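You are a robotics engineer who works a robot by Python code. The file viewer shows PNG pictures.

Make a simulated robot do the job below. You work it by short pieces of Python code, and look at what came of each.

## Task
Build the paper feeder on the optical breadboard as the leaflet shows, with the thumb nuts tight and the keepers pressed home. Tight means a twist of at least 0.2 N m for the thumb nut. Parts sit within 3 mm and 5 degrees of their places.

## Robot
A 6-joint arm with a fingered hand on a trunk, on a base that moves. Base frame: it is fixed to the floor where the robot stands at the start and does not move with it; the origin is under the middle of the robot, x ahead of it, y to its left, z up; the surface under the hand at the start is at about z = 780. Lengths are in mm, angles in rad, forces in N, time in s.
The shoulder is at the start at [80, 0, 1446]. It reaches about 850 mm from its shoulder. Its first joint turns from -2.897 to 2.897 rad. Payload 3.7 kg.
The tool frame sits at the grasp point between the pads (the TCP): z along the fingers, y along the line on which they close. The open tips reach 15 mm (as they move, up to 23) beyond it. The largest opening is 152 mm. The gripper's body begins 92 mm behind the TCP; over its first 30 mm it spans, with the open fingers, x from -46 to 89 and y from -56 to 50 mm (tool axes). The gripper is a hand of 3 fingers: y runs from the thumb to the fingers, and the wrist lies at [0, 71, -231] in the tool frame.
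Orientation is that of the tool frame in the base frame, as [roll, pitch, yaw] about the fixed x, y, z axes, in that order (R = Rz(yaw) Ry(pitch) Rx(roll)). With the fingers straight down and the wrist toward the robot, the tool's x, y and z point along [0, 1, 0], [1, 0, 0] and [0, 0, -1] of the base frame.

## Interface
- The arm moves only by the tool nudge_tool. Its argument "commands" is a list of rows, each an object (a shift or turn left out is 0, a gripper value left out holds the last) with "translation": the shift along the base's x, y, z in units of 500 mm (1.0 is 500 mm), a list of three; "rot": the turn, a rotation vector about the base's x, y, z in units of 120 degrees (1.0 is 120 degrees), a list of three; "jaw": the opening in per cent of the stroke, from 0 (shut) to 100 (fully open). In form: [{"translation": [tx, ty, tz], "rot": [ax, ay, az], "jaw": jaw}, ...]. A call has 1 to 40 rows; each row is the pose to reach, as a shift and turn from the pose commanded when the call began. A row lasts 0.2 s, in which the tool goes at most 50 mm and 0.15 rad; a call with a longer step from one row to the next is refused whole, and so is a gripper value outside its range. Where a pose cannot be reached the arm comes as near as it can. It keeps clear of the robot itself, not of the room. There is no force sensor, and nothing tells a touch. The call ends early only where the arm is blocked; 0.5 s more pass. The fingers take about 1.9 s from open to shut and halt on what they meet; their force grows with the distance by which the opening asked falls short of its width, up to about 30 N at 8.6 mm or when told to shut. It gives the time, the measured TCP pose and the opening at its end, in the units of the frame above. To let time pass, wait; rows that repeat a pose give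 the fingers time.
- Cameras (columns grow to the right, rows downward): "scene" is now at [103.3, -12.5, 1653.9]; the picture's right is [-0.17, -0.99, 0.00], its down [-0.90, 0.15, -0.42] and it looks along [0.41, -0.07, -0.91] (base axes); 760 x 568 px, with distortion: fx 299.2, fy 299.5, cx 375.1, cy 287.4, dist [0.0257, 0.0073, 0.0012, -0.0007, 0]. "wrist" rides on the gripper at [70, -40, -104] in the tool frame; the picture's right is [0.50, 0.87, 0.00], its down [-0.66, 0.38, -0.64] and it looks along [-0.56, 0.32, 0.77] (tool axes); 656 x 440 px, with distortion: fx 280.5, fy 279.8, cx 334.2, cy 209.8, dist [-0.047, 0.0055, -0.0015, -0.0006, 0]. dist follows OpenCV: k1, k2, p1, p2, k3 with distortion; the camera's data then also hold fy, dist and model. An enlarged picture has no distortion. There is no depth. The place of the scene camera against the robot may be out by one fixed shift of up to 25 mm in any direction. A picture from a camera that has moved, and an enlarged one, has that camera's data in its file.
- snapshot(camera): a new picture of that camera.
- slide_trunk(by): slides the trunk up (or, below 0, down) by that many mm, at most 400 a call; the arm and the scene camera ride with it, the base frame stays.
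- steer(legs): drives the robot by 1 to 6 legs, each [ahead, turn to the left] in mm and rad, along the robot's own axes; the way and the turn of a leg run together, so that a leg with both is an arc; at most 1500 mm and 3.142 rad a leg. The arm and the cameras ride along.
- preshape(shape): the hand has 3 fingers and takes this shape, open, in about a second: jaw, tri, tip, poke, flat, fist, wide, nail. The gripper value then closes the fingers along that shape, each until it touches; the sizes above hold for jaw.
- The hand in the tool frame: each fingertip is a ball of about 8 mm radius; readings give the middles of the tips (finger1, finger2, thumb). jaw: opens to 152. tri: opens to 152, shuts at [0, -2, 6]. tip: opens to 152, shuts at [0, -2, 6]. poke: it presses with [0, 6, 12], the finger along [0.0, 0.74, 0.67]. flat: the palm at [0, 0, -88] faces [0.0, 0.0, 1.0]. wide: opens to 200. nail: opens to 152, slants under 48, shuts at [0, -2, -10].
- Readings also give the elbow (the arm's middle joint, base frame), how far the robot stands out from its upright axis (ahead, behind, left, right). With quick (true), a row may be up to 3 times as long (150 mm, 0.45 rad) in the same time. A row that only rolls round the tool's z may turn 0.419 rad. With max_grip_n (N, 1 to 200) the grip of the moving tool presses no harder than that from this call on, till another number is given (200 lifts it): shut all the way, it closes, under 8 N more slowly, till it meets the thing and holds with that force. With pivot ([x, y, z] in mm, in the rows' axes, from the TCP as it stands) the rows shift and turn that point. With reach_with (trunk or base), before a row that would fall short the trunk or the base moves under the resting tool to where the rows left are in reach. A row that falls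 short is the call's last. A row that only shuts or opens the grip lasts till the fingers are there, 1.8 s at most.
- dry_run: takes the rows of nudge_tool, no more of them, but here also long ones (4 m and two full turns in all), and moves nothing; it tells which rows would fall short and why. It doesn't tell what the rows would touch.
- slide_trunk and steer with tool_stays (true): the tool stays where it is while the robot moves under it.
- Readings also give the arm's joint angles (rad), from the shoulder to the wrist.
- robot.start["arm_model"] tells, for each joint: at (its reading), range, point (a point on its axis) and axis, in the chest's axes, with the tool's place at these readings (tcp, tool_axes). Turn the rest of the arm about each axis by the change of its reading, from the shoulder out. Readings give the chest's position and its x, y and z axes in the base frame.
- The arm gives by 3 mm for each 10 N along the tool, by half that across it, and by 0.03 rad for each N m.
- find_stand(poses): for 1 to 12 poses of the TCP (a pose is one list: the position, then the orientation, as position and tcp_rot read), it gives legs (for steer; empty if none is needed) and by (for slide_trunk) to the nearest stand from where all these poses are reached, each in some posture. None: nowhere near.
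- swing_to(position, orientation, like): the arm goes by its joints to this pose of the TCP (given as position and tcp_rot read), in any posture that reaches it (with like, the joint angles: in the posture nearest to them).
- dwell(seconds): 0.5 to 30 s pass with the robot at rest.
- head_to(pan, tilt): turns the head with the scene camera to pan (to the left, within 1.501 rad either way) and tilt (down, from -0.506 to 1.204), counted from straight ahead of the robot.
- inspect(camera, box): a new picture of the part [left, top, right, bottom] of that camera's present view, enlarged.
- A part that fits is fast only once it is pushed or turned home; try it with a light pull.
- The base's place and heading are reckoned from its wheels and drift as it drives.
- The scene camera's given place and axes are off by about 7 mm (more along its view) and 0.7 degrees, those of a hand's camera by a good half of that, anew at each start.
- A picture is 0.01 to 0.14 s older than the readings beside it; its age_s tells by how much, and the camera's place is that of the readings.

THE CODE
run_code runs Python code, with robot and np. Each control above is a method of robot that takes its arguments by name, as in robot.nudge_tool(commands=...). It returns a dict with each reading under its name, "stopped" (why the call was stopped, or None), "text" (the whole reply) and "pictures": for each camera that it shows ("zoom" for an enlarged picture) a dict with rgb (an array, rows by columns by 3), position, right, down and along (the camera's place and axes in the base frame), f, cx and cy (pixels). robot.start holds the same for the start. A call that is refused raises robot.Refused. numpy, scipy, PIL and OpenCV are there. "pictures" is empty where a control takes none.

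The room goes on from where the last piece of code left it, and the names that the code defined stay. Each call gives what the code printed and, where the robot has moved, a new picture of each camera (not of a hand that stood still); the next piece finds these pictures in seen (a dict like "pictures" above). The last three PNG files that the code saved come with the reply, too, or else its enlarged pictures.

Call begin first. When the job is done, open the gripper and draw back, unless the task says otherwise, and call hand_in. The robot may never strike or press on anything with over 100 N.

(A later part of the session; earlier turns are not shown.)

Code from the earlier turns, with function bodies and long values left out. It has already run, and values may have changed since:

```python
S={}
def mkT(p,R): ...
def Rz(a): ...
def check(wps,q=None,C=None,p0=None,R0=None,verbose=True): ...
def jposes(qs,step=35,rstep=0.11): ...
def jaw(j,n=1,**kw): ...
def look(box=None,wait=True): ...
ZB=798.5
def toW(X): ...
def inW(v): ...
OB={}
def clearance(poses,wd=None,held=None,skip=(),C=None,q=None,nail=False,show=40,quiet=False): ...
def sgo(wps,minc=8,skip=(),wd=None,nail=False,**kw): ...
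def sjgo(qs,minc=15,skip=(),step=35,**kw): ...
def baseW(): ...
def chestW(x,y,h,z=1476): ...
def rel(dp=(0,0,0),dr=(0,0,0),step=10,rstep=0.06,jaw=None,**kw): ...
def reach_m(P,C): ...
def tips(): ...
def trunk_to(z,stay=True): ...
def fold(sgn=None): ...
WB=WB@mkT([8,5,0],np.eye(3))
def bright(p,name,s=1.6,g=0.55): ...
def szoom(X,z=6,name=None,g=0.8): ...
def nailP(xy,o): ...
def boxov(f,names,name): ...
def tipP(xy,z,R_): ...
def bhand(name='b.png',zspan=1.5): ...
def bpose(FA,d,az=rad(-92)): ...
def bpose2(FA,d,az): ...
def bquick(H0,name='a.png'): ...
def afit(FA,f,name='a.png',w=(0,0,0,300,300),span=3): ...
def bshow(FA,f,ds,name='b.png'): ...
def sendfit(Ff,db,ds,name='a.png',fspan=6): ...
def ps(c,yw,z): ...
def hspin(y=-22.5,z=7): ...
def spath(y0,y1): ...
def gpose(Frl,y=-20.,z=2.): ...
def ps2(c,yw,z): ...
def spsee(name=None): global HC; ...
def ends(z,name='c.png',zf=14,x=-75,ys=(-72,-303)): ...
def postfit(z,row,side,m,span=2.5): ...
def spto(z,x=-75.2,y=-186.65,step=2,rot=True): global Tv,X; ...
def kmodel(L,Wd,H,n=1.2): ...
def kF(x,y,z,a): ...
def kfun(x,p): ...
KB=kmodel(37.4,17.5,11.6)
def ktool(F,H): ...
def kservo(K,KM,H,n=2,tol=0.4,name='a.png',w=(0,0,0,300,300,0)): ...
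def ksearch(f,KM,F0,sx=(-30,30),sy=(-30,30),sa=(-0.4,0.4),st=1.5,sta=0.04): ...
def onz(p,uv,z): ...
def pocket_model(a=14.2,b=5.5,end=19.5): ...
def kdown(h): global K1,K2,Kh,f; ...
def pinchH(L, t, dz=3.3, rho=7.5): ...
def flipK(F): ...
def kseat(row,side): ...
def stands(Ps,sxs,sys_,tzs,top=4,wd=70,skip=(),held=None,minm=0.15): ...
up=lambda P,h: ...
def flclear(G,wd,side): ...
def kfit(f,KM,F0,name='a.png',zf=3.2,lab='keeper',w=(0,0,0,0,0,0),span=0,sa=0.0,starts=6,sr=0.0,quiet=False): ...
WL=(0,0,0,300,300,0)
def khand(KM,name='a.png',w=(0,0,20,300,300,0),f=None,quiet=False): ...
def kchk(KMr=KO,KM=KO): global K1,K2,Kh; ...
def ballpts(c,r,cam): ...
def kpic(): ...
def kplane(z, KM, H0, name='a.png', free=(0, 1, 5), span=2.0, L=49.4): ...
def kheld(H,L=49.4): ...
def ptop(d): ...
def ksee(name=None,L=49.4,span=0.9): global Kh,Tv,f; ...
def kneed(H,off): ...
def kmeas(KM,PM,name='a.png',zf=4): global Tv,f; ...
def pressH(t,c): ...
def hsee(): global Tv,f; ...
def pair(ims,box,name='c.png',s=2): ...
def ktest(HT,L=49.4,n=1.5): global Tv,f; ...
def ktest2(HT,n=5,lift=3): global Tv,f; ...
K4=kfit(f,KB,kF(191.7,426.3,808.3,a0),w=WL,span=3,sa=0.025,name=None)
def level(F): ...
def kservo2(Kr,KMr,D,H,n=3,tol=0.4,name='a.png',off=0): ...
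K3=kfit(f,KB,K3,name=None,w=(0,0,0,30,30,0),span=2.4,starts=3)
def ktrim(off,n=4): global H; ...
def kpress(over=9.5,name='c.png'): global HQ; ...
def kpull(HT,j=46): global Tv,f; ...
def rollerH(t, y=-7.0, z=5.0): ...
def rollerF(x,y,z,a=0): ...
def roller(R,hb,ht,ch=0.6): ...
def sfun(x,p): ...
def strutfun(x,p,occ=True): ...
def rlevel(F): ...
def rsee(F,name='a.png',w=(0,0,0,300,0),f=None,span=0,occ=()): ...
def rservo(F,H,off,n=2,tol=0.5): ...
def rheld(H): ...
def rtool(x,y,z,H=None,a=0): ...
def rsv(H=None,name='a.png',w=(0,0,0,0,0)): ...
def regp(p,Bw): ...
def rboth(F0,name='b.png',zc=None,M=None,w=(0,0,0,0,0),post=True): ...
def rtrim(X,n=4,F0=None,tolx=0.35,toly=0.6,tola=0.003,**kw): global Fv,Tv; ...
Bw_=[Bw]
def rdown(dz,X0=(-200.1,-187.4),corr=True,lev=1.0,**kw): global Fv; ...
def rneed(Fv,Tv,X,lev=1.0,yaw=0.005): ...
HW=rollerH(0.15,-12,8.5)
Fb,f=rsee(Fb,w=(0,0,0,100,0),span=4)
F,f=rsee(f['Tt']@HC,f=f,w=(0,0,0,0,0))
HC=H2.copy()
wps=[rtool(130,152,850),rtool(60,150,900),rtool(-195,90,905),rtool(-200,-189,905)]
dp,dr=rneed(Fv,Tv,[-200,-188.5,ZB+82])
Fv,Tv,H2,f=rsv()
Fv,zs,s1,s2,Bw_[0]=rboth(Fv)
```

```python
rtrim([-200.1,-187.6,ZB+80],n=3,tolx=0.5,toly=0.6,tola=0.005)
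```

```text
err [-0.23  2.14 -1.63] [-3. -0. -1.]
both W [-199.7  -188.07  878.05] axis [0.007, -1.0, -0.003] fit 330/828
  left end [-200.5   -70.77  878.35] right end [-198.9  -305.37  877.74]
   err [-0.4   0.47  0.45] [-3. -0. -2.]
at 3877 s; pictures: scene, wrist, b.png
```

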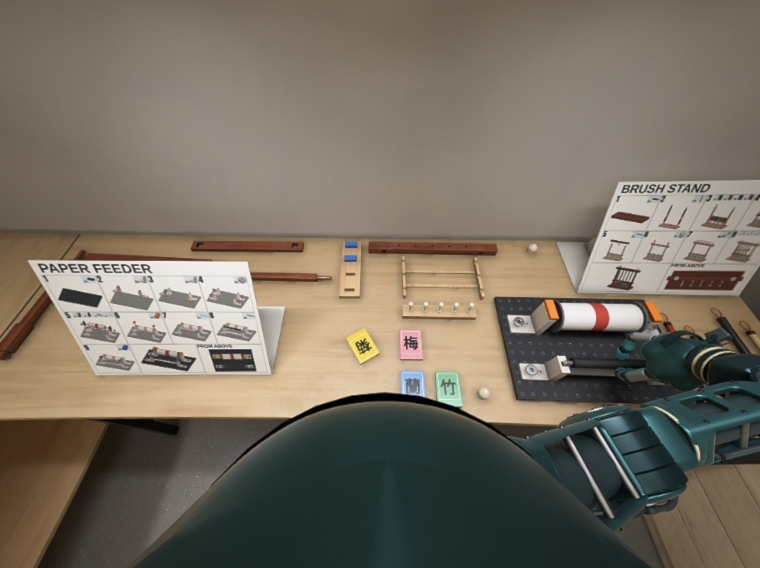

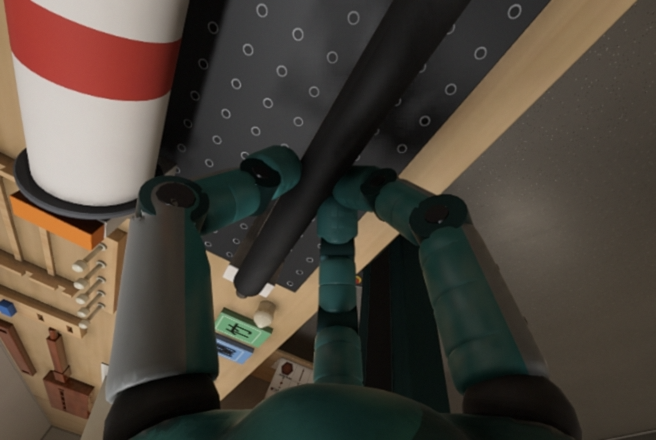

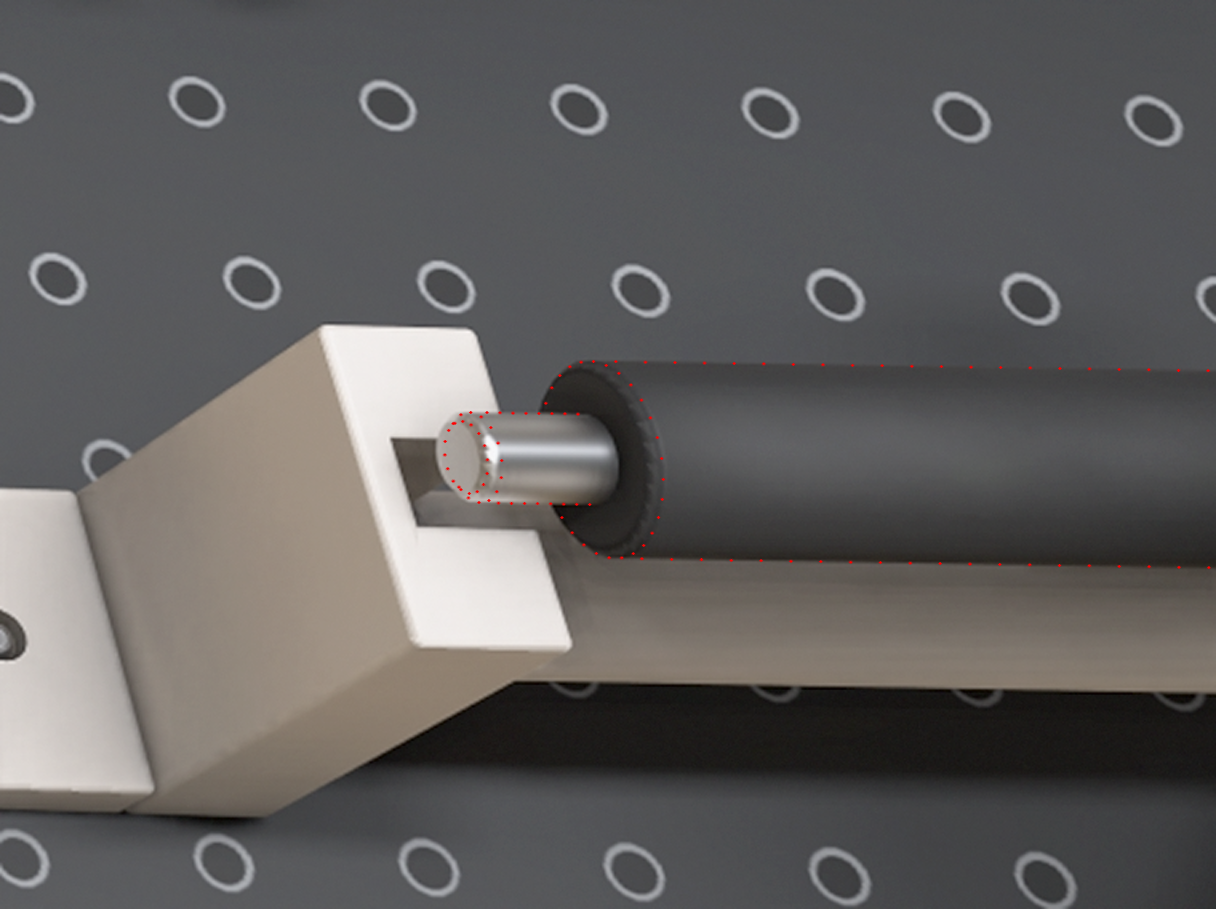

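```python
rdown(9,X0=(-200.1,-187.9),lev=False)
h=toW(Fv[:3,3])[2]-ZB; a=WB[:3,:3].T@Fv[:3,2]
if h<72 and abs(a[2])<0.018: rdown(7,X0=(-200.1,-187.7))
```

```text
both W [-200.38 -187.21  869.17] axis [0.005, -1.0, 0.007] fit 300/826
  left end [-200.99  -69.91  868.37] right end [-199.77 -304.5   869.96]
  inhand [-0.02, -12.69, 10.33] [1000.0, -4.0, -13.0] h 70.66606820478523
19.2 [[5.5, 3.3, 5.7], [-6.1, 2.7, 5.6], [0.6, -29.1, 5.2]]
both W [-200.52 -186.14  863.65] axis [0.005, -1.0, -0.021] fit 271/828
  left end [-201.07  -68.87  866.08] right end [-199.97 -303.42  861.22]
  inhand [-1.8, -12.9, 10.07] [1000.0, -0.0, 4.0] h 65.14947001933956
19.8 [[5.5, 3.3, 5.7], [-6.1, 2.7, 5.6], [0.6, -29.1, 5.2]]
at 3881 s; pictures: scene, wrist, b.png
```

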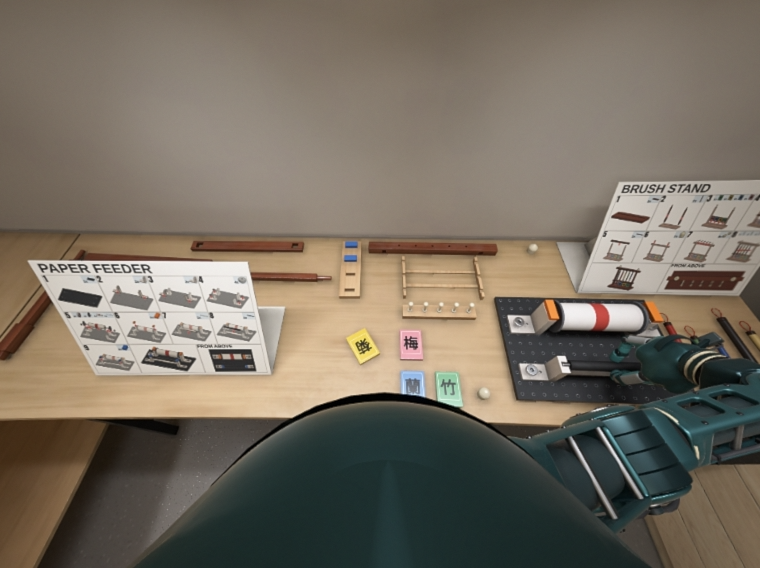

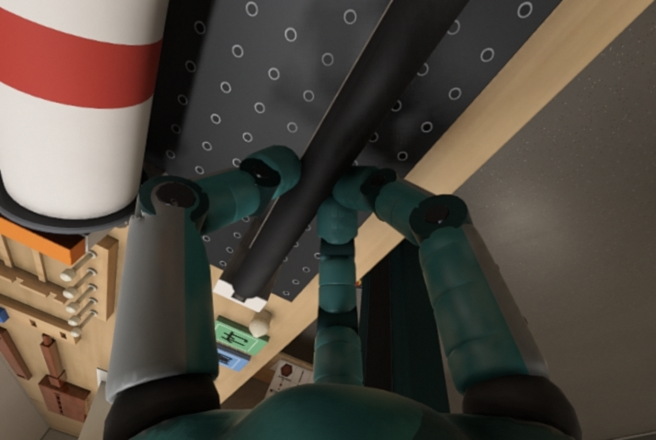

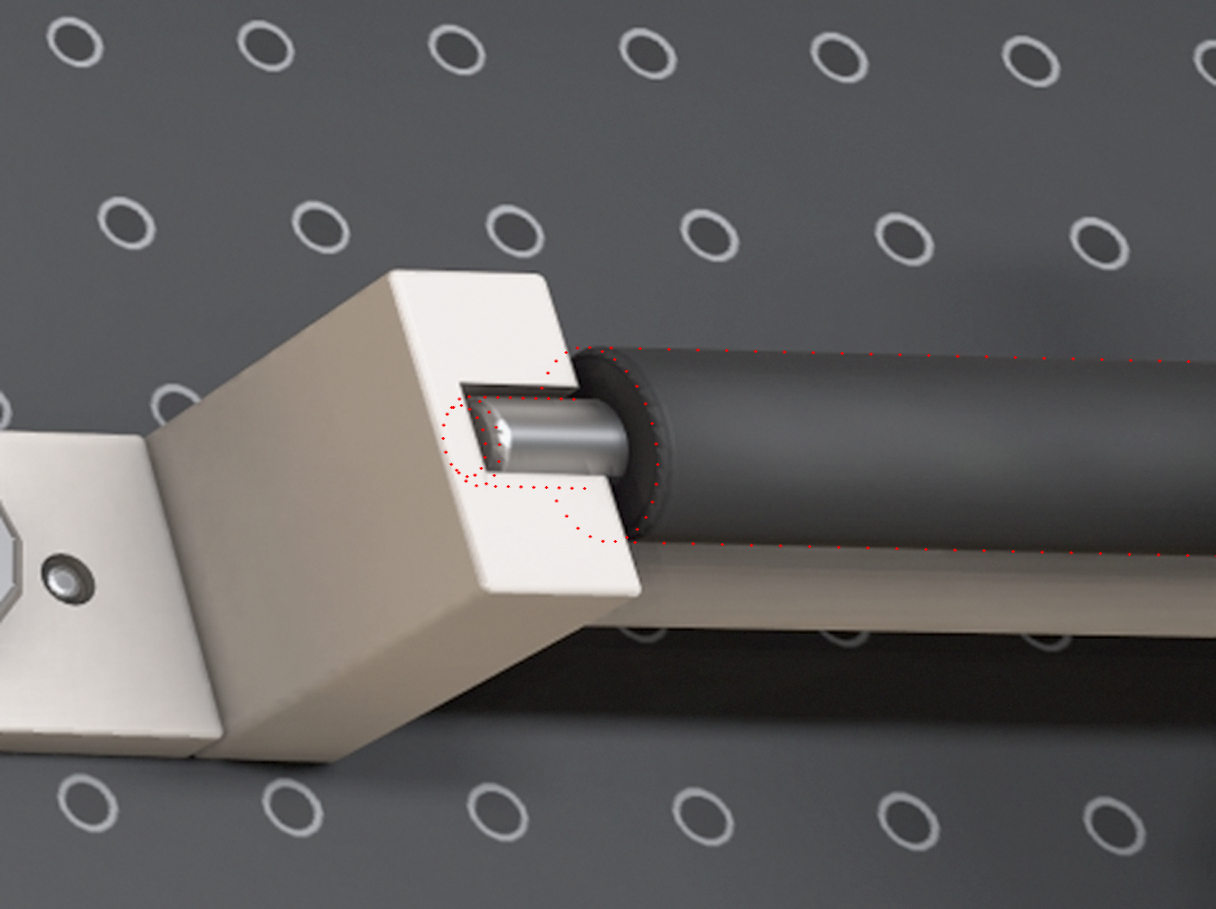

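```python
rdown(3.5,X0=(-200.2,-186.3))
for i in range(3):
    h0=toW(Fv[:3,3])[2]-ZB
    rdown(2.5,corr=False,lev=(abs((WB[:3,:3].T@Fv[:3,2])[2])>0.012)); h=toW(Fv[:3,3])[2]-ZB
    if h0-h<1.2 or h<57.6: break
```

```text
both W [-200.52 -186.68  860.66] axis [0.005, -1.0, 0.001] fit 242/828
  left end [-201.07  -69.38  860.48] right end [-199.96 -303.98  860.83]
  inhand [-1.24, -12.93, 10.01] [1000.0, 0.0, 6.0] h 62.15710540755788
19.9 [[5.5, 3.3, 5.7], [-6.2, 2.8, 5.8], [0.6, -29.1, 5.2]]
both W [-200.5  -188.02  857.21] axis [0.005, -1.0, 0.001] fit 256/828
  left end [-201.07  -70.72  857.04] right end [-199.94 -305.32  857.39]
  inhand [-0.32, -12.85, 10.35] [1000.0, 0.0, 5.0] h 58.71154693914116
19.9 [[5.5, 3.3, 5.7], [-6.2, 2.8, 5.8], [0.6, -29.1, 5.2]]
both W [-200.47 -187.58  854.9 ] axis [0.005, -1.0, -0.003] fit 261/828
  left end [-201.06  -70.28  855.28] right end [-199.88 -304.88  854.52]
  inhand [-0.27, -12.82, 10.43] [1000.0, 1.0, 10.0] h 56.400648723290374
19.9 [[5.5, 3.3, 5.7], [-6.2, 2.8, 5.8], [0.6, -29.1, 5.2]]
at 3886 s; pictures: scene, wrist, b.png
```

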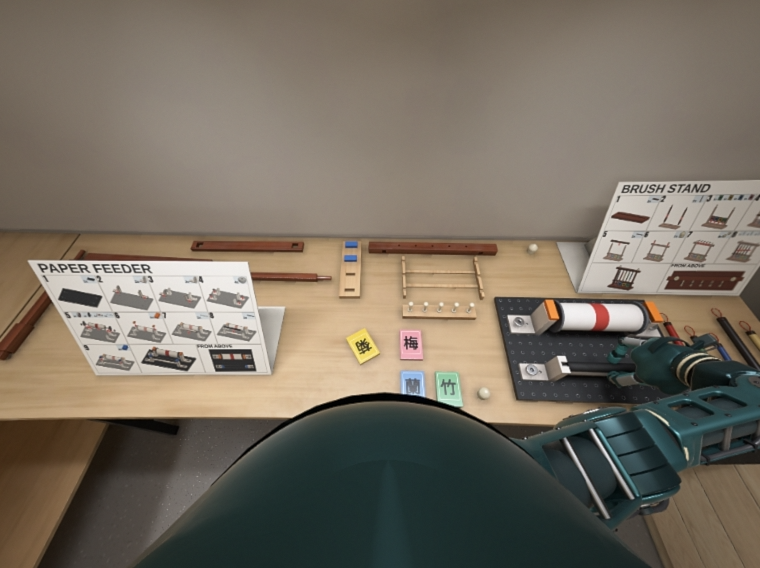

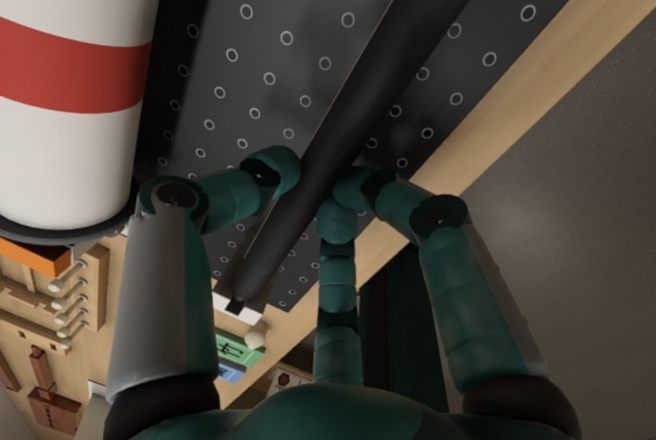

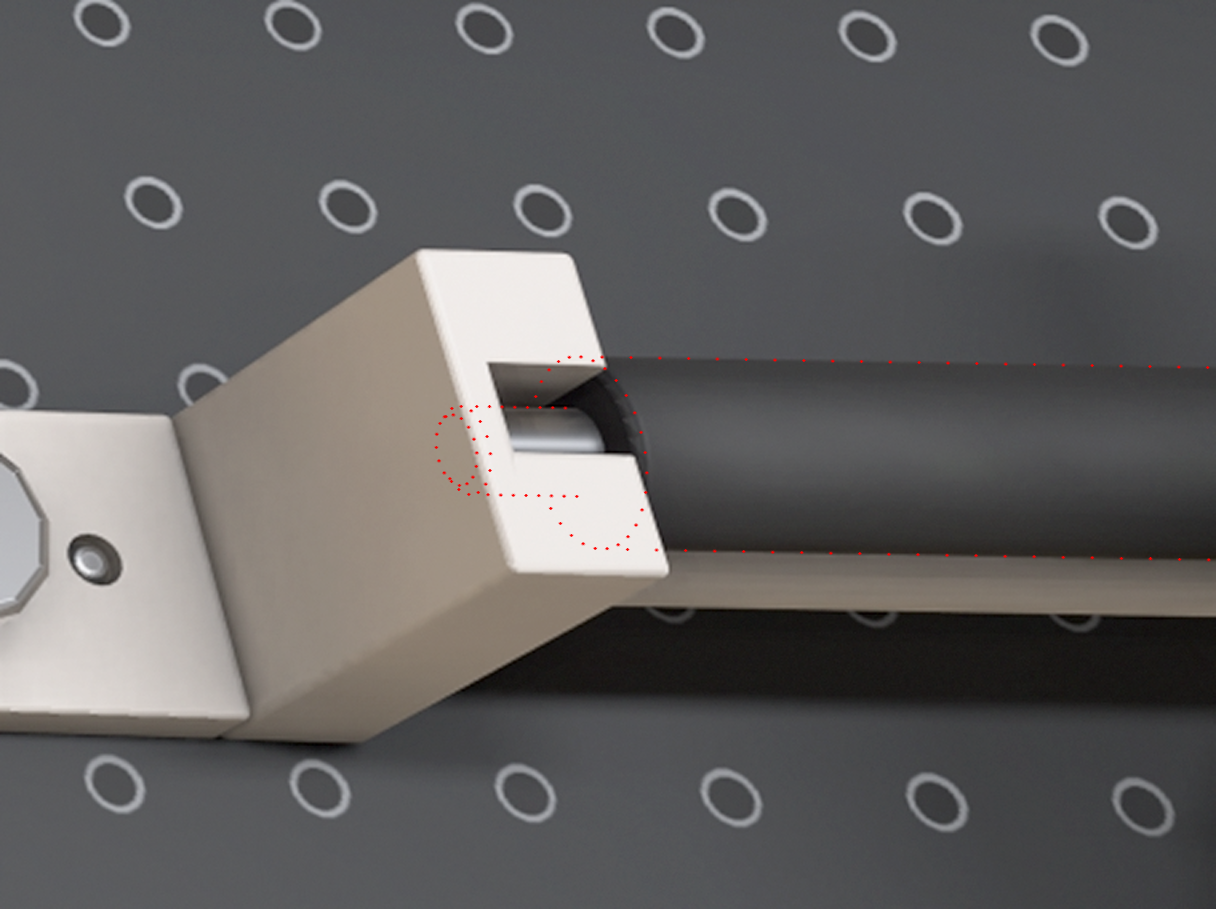

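```python
Fk=Fv.copy()
jaw(42,2); tips(); S['held']=None
rel([0,0,45],step=8)
Fk,zs,s1,s2,Bw=rboth(Fk,post=False)
OB['black']=('b',np.linalg.inv(WB)@Fk,np.array([10,10,104.]))
wps=[rtool(-200,-187.5,925,HW),rtool(-190,90,925,HW)]
sgo(wps)
z=szoom(inW([-200,-290,ZB+50]),10,'c.png'); z=szoom(inW([-140,-187,ZB+50]),3.3,'a.png')
print(K3,K4) if 'K3' in globals() else None
print(OB['krack'], WL)
```

```text
63.4 [[34.4, 19.9, 6.2], [-34.1, 19.8, 5.7], [0.1, -39.9, 5.3]]
both W [-200.52 -187.65  855.23] axis [0.005, -1.0, 0.0] fit 325/846
  left end [-201.16  -70.35  855.19] right end [-199.88 -304.94  855.27]
clear: 
[[ -0.09   1.    -0.01 768.85]
 [ -1.    -0.09   0.   -41.17]
 [  0.     0.01   1.   808.3 ]
 [  0.     0.     0.     1.  ]] [[ -0.08   1.    -0.   823.88]
 [ -1.    -0.08  -0.01 -45.72]
 [ -0.01   0.     1.   807.52]
 [  0.     0.     0.     1.  ]]
('b', array([[  1. ,   0. ,   0. , 114.5],
       [  0. ,   1. ,   0. , 424. ],
       [  0. ,   0. ,   1. , 794.5],
       [  0. ,   0. ,   0. ,   1. ]]), array([103.5,  30. ,  17.5])) (0, 0, 0, 300, 300, 0)
at 3892 s; pictures: scene, wrist, b.png, c.png, a.png
```

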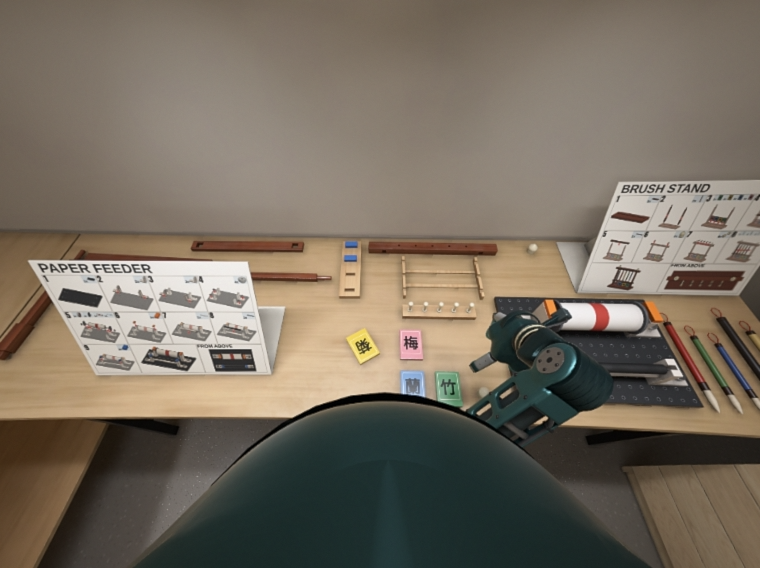

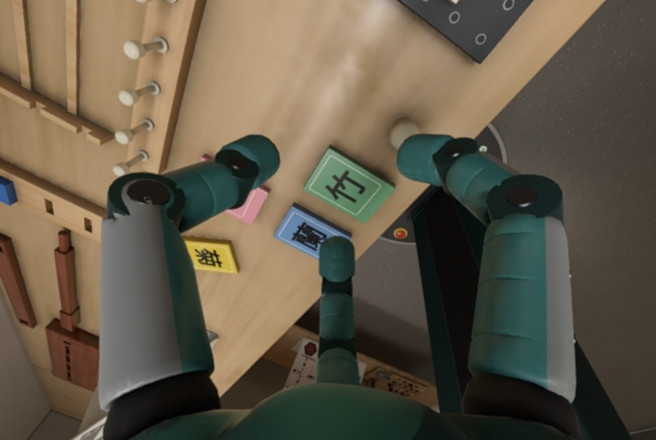

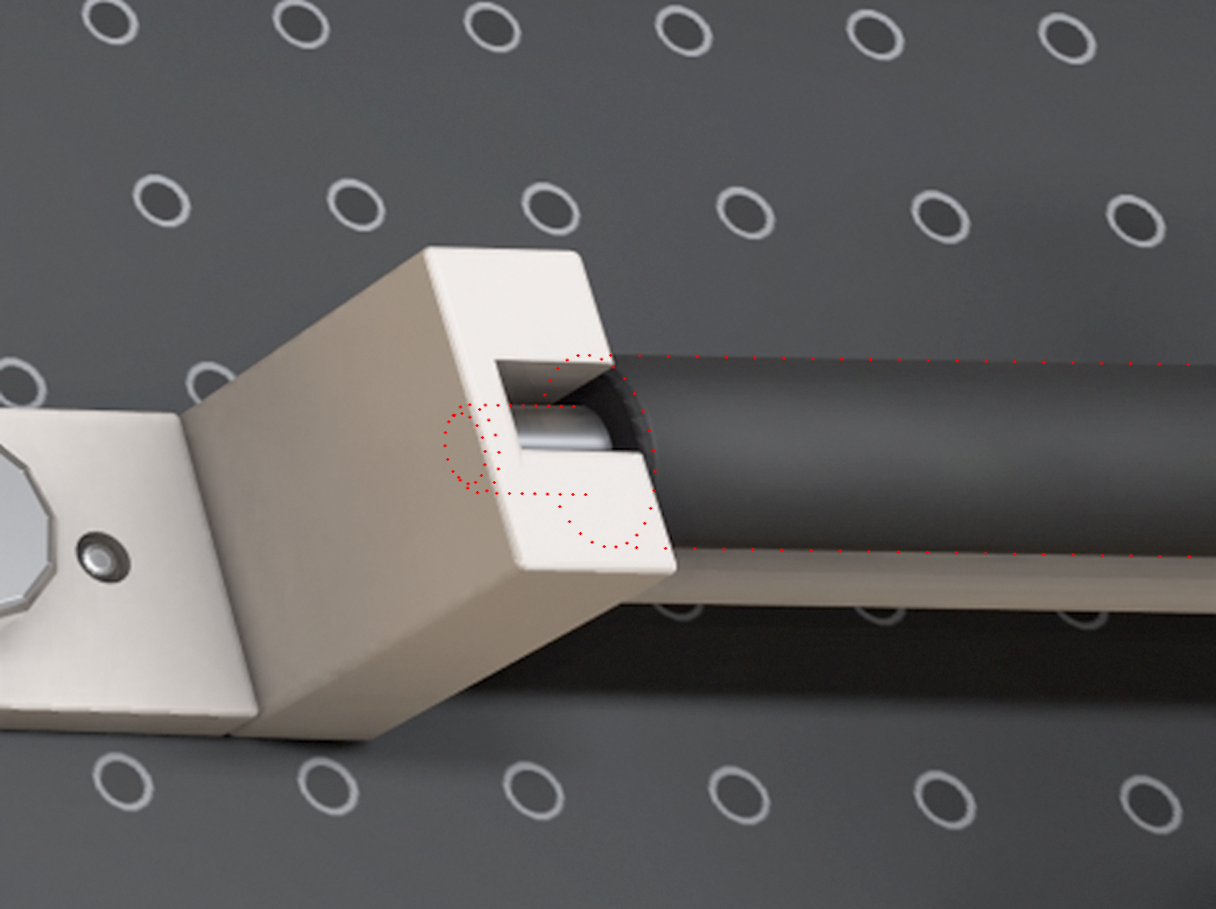

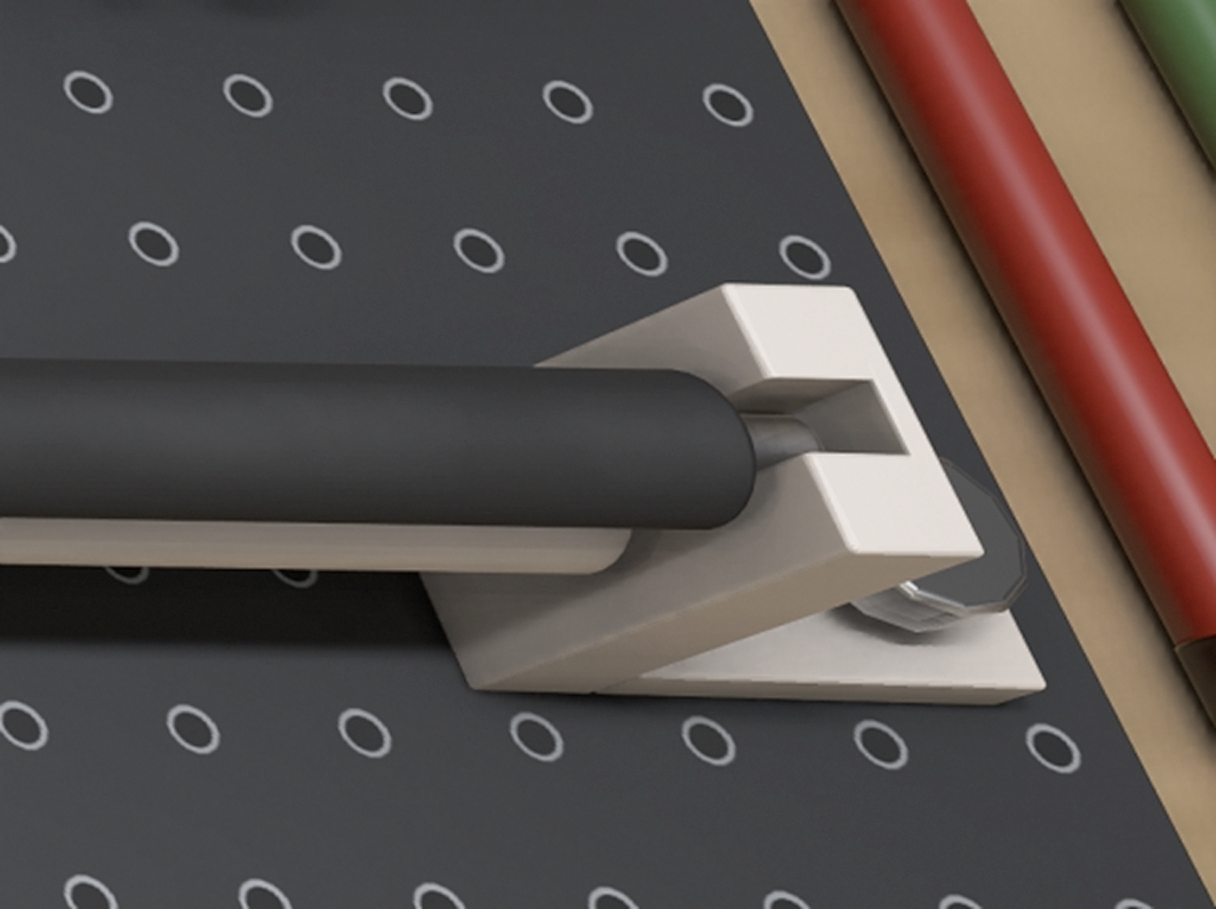

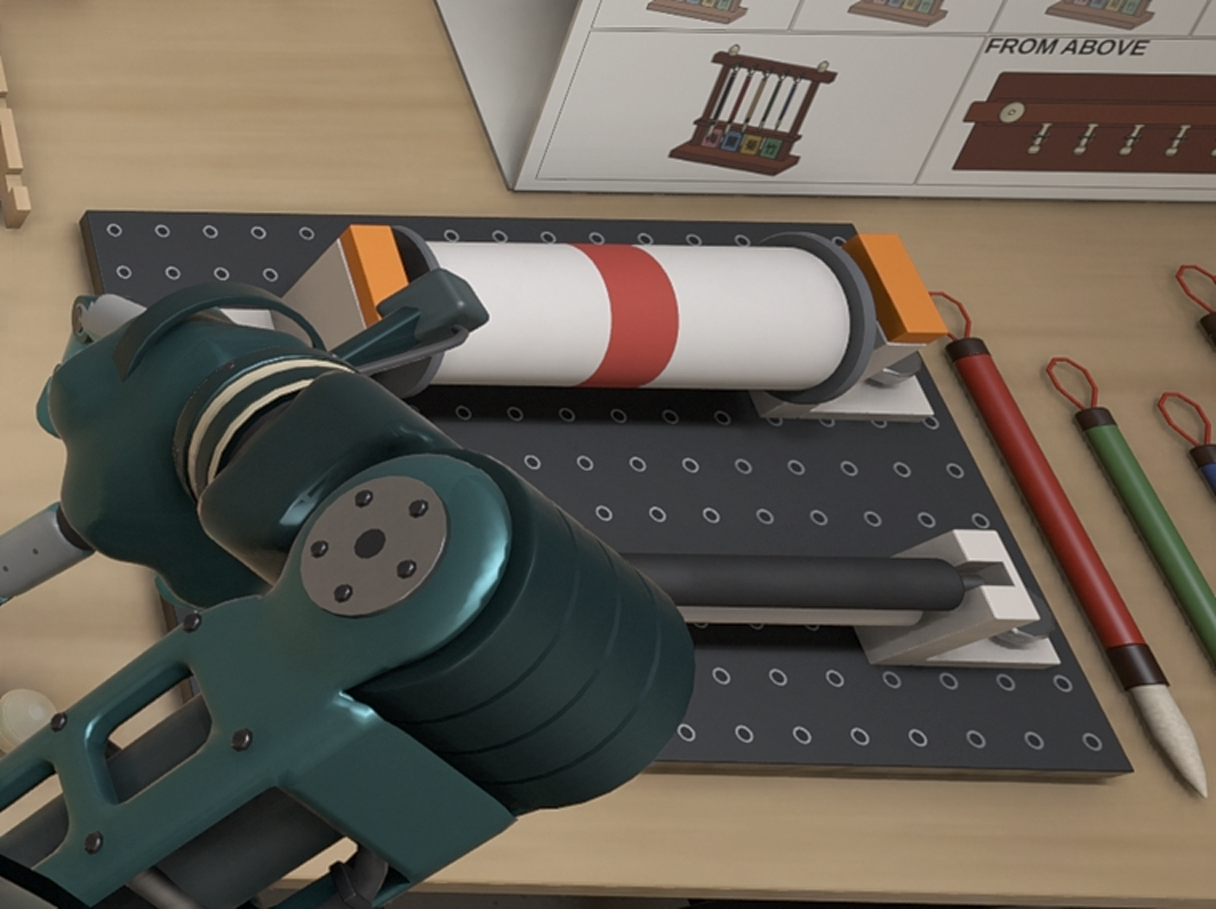

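```python
LK=37.4
print(toW(K3[:3,3]),toW(K4[:3,3]), OB['wall'])
K3=kF(135.5,427.4,808.3,-1.55); K4=kF(190.5,429,808.3,-1.55)
for K,t in ((K3,0.4),(K3,0.55),(K4,0.6),(K4,0.7),(K4,0.8),(K4,0.9)):
    H=pinchH(LK,t,dz=1.7); P=ktool(K,H); print('t',t)
    o=stands([P,up(P,25),up(P,70)],[-540],range(150,331,30),range(1290,1477,30),top=3,wd=54,skip=('krack',))
    if o: clearance([P],C=chestW(o[0][1],o[0][2],0,o[0][3]),wd=54,show=30)
```

```text
[124.73 405.66 808.3 ] [179.93 406.81 807.52] ('b', array([[   1.,    0.,    0.,  421.],
       [   0.,    1.,    0.,    0.],
       [   0.,    0.,    1., 1250.],
       [   0.,    0.,    0.,    1.]]), array([ 179., 2500., 1250.]))
t 0.4
m 0.43 (-540, 210, 1290) branch 1.0 c 16
m 0.41 (-540, 240, 1320) branch 1.0 c 16
m 0.38 (-540, 180, 1290) branch 1.0 c 16
clear: krack -11(f10@0), table 16(f10@0)
t 0.55
m 0.55 (-540, 210, 1290) branch 1.0 c 15
m 0.55 (-540, 240, 1320) branch 1.0 c 15
m 0.49 (-540, 180, 1290) branch 1.0 c 15
clear: krack -11(f10@0), table 15(f10@0)
t 0.6
m 0.36 (-540, 270, 1290) branch 1.0 c 2
m 0.36 (-540, 300, 1290) branch 1.0 c 2
m 0.30 (-540, 330, 1320) branch 1.0 c 2
clear: krack -13(f10@0), wall 2(th0@0), bar1 6(f11@0), table 15(f10@0)
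t 0.7
m 0.48 (-540, 300, 1290) branch 1.0 c 5
m 0.39 (-540, 270, 1290) branch 1.0 c 5
m 0.36 (-540, 330, 1290) branch 1.0 c 5
clear: krack -13(f10@0), wall 5(th0@0), bar1 5(f11@0), table 15(f10@0)
t 0.8
m 0.52 (-540, 330, 1290) branch 1.0 c 5
m 0.46 (-540, 300, 1290) branch 1.0 c 5
m 0.37 (-540, 270, 1290) branch 1.0 c 5
clear: krack -13(f10@0), bar1 5(f11@0), wall 9(th0@0), table 15(f10@0)
t 0.9
m 0.40 (-540, 300, 1290) branch 1.0 c 4
m 0.35 (-540, 330, 1290) branch 1.0 c 4
m 0.29 (-540, 270, 1290) branch 1.0 c 4
clear: krack -13(f10@0), bar1 4(f11@0), wall 12(th0@0), table 15(f10@0)
at 3892 s; pictures: none, as the robot has not moved
```

```python
b=baseW(); print(b)
def tab(name,Ps):
    out=[]
    for tz in range(1230,1477,20):
        C=chestW(b[0],b[1],b[2],tz); ms=[reach_m(P,C) for P in Ps]; m=min(a[0] for a in ms)
        out.append('%d:%.2f%s'%(tz,m,'' if ms[0][1] is None else '+-'[int(ms[0][1][6]>0)]))
    print(name,' '.join(out))
for t in (0.4,0.5,0.6):
    H=pinchH(LK,t,dz=1.7); P=ktool(K3,H); tab('K3 %.1f'%t,[P,up(P,25),up(P,70)])
    P=ktool(kseat(-200,'R'),H); tab('  R %.1f'%t,[P,up(P,25),up(P,70)])
for t in (0.7,0.8):
    H=pinchH(LK,t,dz=1.7); P=ktool(K4,H); tab('K4 %.1f'%t,[P,up(P,25),up(P,70)])
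    P=ktool(kseat(-200,'L')@mkT([0,0,0],Rz(np.pi)),H); tab('  L %.1f'%t,[P,up(P,25),up(P,70)])
print(S['r']['trunk travel left (down, up)'], S['q'])
```

```text
[-544.75  326.71    0.02]
K3 0.4 1230:0.05+ 1250:0.06+ 1270:0.08+ 1290:0.10+ 1310:0.12+ 1330:0.15+ 1350:0.18+ 1370:0.22+ 1390:-0.04+ 1410:-9.00 1430:-9.00 1450:-9.00 1470:-9.00
  R 0.4 1230:0.39+ 1250:0.42+ 1270:0.41+ 1290:0.31+ 1310:0.16+ 1330:-9.00 1350:-9.00 1370:-9.00 1390:-9.00 1410:-9.00 1430:-9.00 1450:-9.00 1470:-9.00
K3 0.5 1230:0.07+ 1250:0.09+ 1270:0.11+ 1290:0.14+ 1310:0.17+ 1330:0.20+ 1350:0.25+ 1370:0.31+ 1390:0.13+ 1410:-9.00 1430:-9.00 1450:-9.00 1470:-9.00
  R 0.5 1230:0.42+ 1250:0.46+ 1270:0.50+ 1290:0.44+ 1310:0.33+ 1330:0.16+ 1350:-9.00 1370:-9.00 1390:-9.00 1410:-9.00 1430:-9.00 1450:-9.00 1470:-9.00
K3 0.6 1230:0.10+ 1250:0.13+ 1270:0.16+ 1290:0.20+ 1310:0.24+ 1330:0.30+ 1350:0.38+ 1370:0.39+ 1390:0.15+ 1410:-9.00 1430:-9.00 1450:-9.00 1470:-9.00
  R 0.6 1230:0.47+ 1250:0.51+ 1270:0.56+ 1290:0.51+ 1310:0.41+ 1330:0.27+ 1350:0.01+ 1370:-9.00 1390:-9.00 1410:-9.00 1430:-9.00 1450:-9.00 1470:-9.00
K4 0.7 1230:0.19+ 1250:0.24+ 1270:0.30+ 1290:0.38+ 1310:0.35+ 1330:0.10+ 1350:-9.00 1370:-9.00 1390:-9.00 1410:-9.00 1430:-9.00 1450:-9.00 1470:-9.00
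  L 0.7 1230:0.35+ 1250:0.32+ 1270:0.30+ 1290:0.29+ 1310:0.27+ 1330:0.26+ 1350:0.26+ 1370:0.26+ 1390:0.26+ 1410:0.26+ 1430:0.26+ 1450:0.26+ 1470:0.27+
K4 0.8 1230:0.29+ 1250:0.37+ 1270:0.49+ 1290:0.48+ 1310:0.31+ 1330:-0.02+ 1350:-9.00 1370:-9.00 1390:-9.00 1410:-9.00 1430:-9.00 1450:-9.00 1470:-9.00
  L 0.8 1230:0.30+ 1250:0.28+ 1270:0.26+ 1290:0.25+ 1310:0.24+ 1330:0.24+ 1350:0.24+ 1370:0.23+ 1390:0.24+ 1410:0.23+ 1430:0.24+ 1450:0.24+ 1470:0.26+
[-680.0, 160.0] [ 1.01  0.11  0.    2.25  0.69 -1.76  2.51]
at 3892 s; pictures: none, as the robot has not moved
```

```python
jaw(36,1,max_grip_n=20)
fold(1); print(S['q'],toW(S['p']))
HP=pinchH(LK,0.5,dz=1.7); KR=HP[:3,:3]
P=ktool(K3,HP)
C=chestW(*baseW(),1350)
for h in (0,25,70,120,170): print(h,reach_m(up(P,h),C))
```

```text
clear: 
[-0.29 -0.06  0.    2.47 -0.79 -1.85 -2.18] [-167.43  335.4  1086.1 ]
0 (np.float64(0.5286668641581161), array([-0.2 ,  0.51,  0.  ,  0.88, -0.75, -0.27, -2.34]))
25 (np.float64(0.4310079662558737), array([-0.2 ,  0.48,  0.  ,  1.03, -0.53, -0.36, -2.57]))
70 (np.float64(0.24705749883058292), array([-0.2 ,  0.46,  0.  ,  1.23, -0.36, -0.53, -2.75]))
120 (np.float64(0.14808544659183775), array([-0.2 ,  0.48,  0.  ,  1.4 , -0.28, -0.7 , -2.85]))
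170 (np.float64(0.08759565842556905), array([-0.2 ,  0.52,  0.  ,  1.52, -0.24, -0.86, -2.91]))
at 3908 s; pictures: scene, wrist
```

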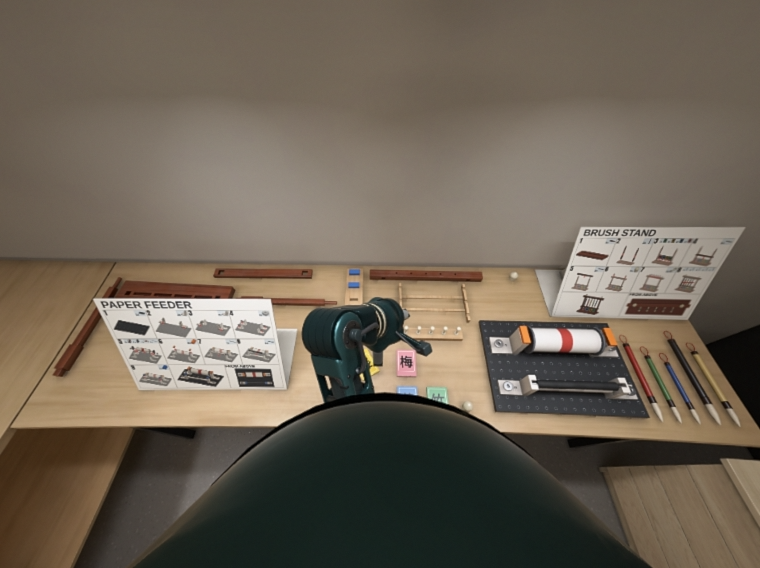

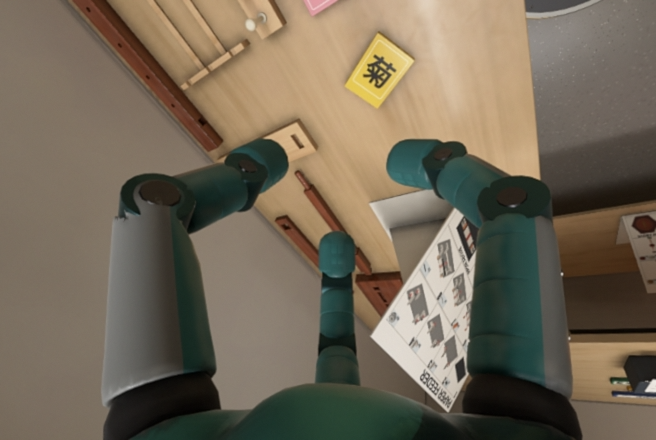

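```python
trunk_to(1335,False); print(toW(S['p']))
qh=reach_m(up(P,60),S['C'])[1]; print(qh)
qm=(S['q']+qh)/2
c=clearance(jposes([qh],15,0.08),show=80)
print([toW(p[0]).round().tolist() for p in jposes([qh],60,0.5)])
sjgo([qh],step=28)
f=look()
K3=level(kfit(f,KB,K3,w=WL,span=4,sa=0.05,name='a.png')); K4=level(kfit(f,KB,K4,w=WL,span=4,sa=0.05,name='b.png'))
```

```text
[-166.92  335.25  948.7 ]
[-0.19  0.46  0.    1.23 -0.36 -0.53 -2.76]
clear: krack 45(f10@25), wall 53(th1@25), bar1 61(f10@25), post1t 74(f20@21), table 75(f10@25)
[[-125.0, 343.0, 939.0], [-86.0, 352.0, 928.0], [-47.0, 362.0, 918.0], [-10.0, 372.0, 908.0], [25.0, 384.0, 899.0], [59.0, 396.0, 891.0], [90.0, 407.0, 885.0], [119.0, 418.0, 881.0], [146.0, 428.0, 879.0]]
clear: 
keeper W [136.24 421.03 811.13] yaw -1.556 in tool [ 6.22 40.64 54.98] rot [1. 1. 4.] fit 48/123
keeper W [190.56 423.67 808.3 ] yaw -1.546 in tool [ 4.6  -5.74 83.5 ] rot [ 4. -4. -5.] fit 142/162
at 3914 s; pictures: scene, wrist, a.png, b.png
```

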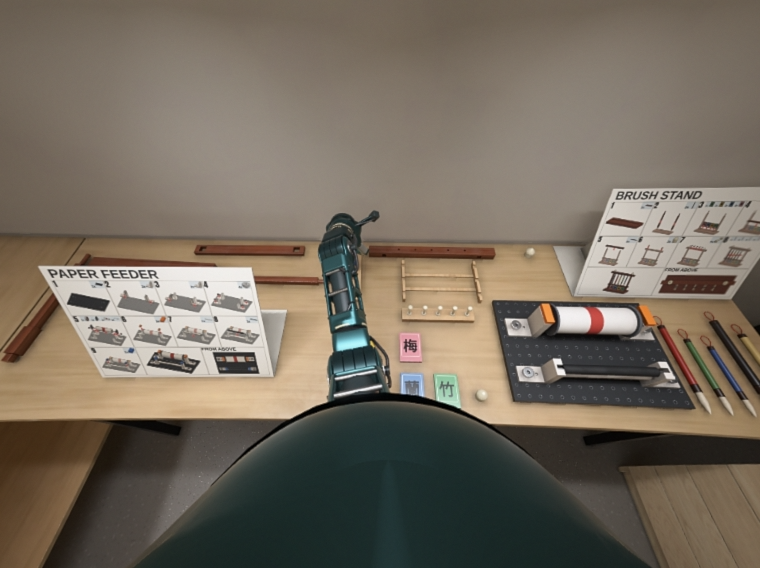

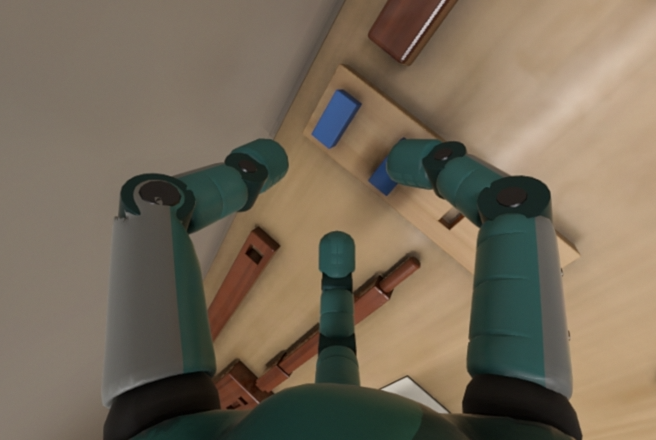

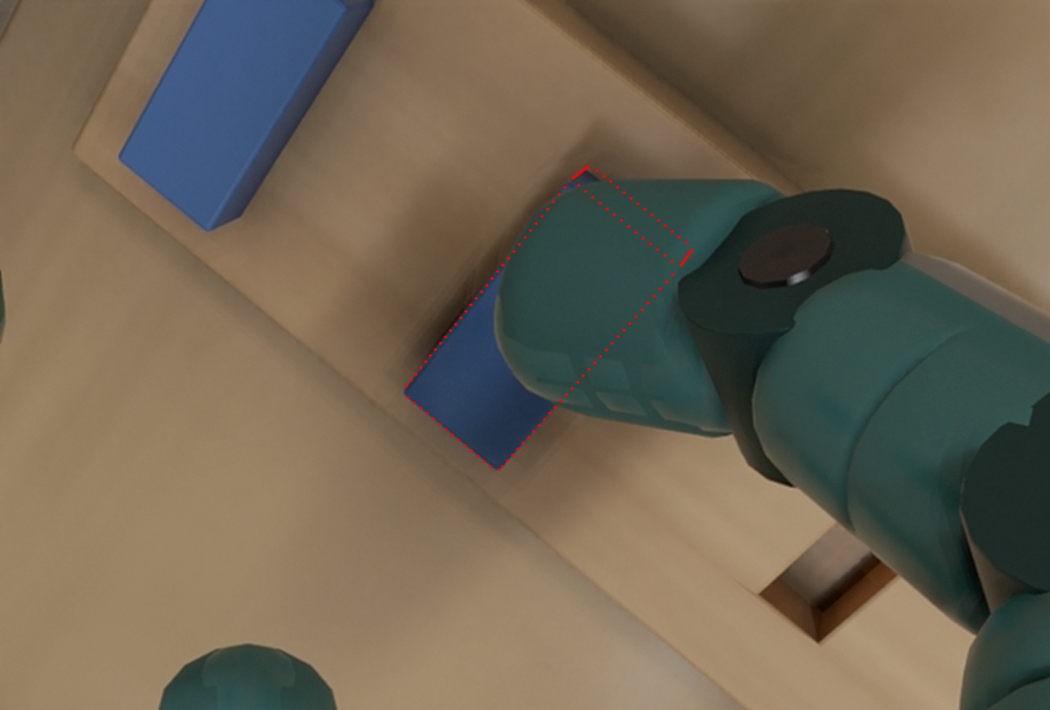

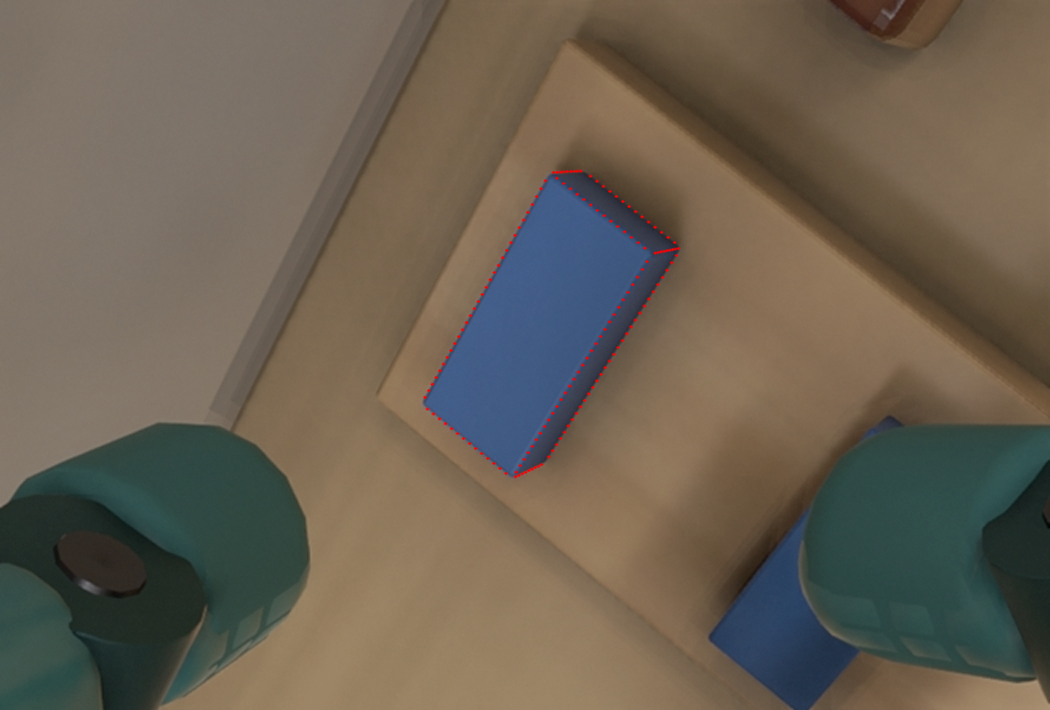

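```python
K3=K4@mkT([0,-55,0],np.eye(3))
P=ktool(K3@mkT([0,-28,35],np.eye(3)),HP); check([P]); sgo([P])
f=look()
K3=level(kfit(f,KB,K3,w=WL,span=2,sa=0.025,name='a.png')); K4=level(kfit(f,KB,K4,w=WL,span=2,sa=0.025,name='b.png'))
D34=np.linalg.inv(K4)@K3; print(D34)
bright(f,'c.png'); tips()
```

```text
wp [764. -24. 854.] q [-0.19  0.37  1.3  -0.37 -0.5  -2.74] marg 0.25 elbow [ 330.  -40. 1034.] wrist [ 592.  -11. 1023.]
margin 0.25 jump 0.03
clear: krack 20(f20@2)
keeper W [136.24 422.88 808.77] yaw -1.550 in tool [ 0.23  5.04 47.58] rot [1. 2. 3.] fit 131/162
keeper W [190.84 424.46 807.94] yaw -1.543 in tool [ -0.03 -42.47  74.56] rot [11. -6. -1.] fit 142/162
[[  1.     0.01   0.     0.04]
 [ -0.01   1.     0.   -54.63]
 [  0.     0.     1.     0.83]
 [  0.     0.     0.     1.  ]]
54.6 [[30.0, 18.3, 5.4], [-30.7, 17.9, 6.4], [0.5, -36.5, 5.8]]
at 3916 s; pictures: scene, wrist, a.png, b.png, c.png
```

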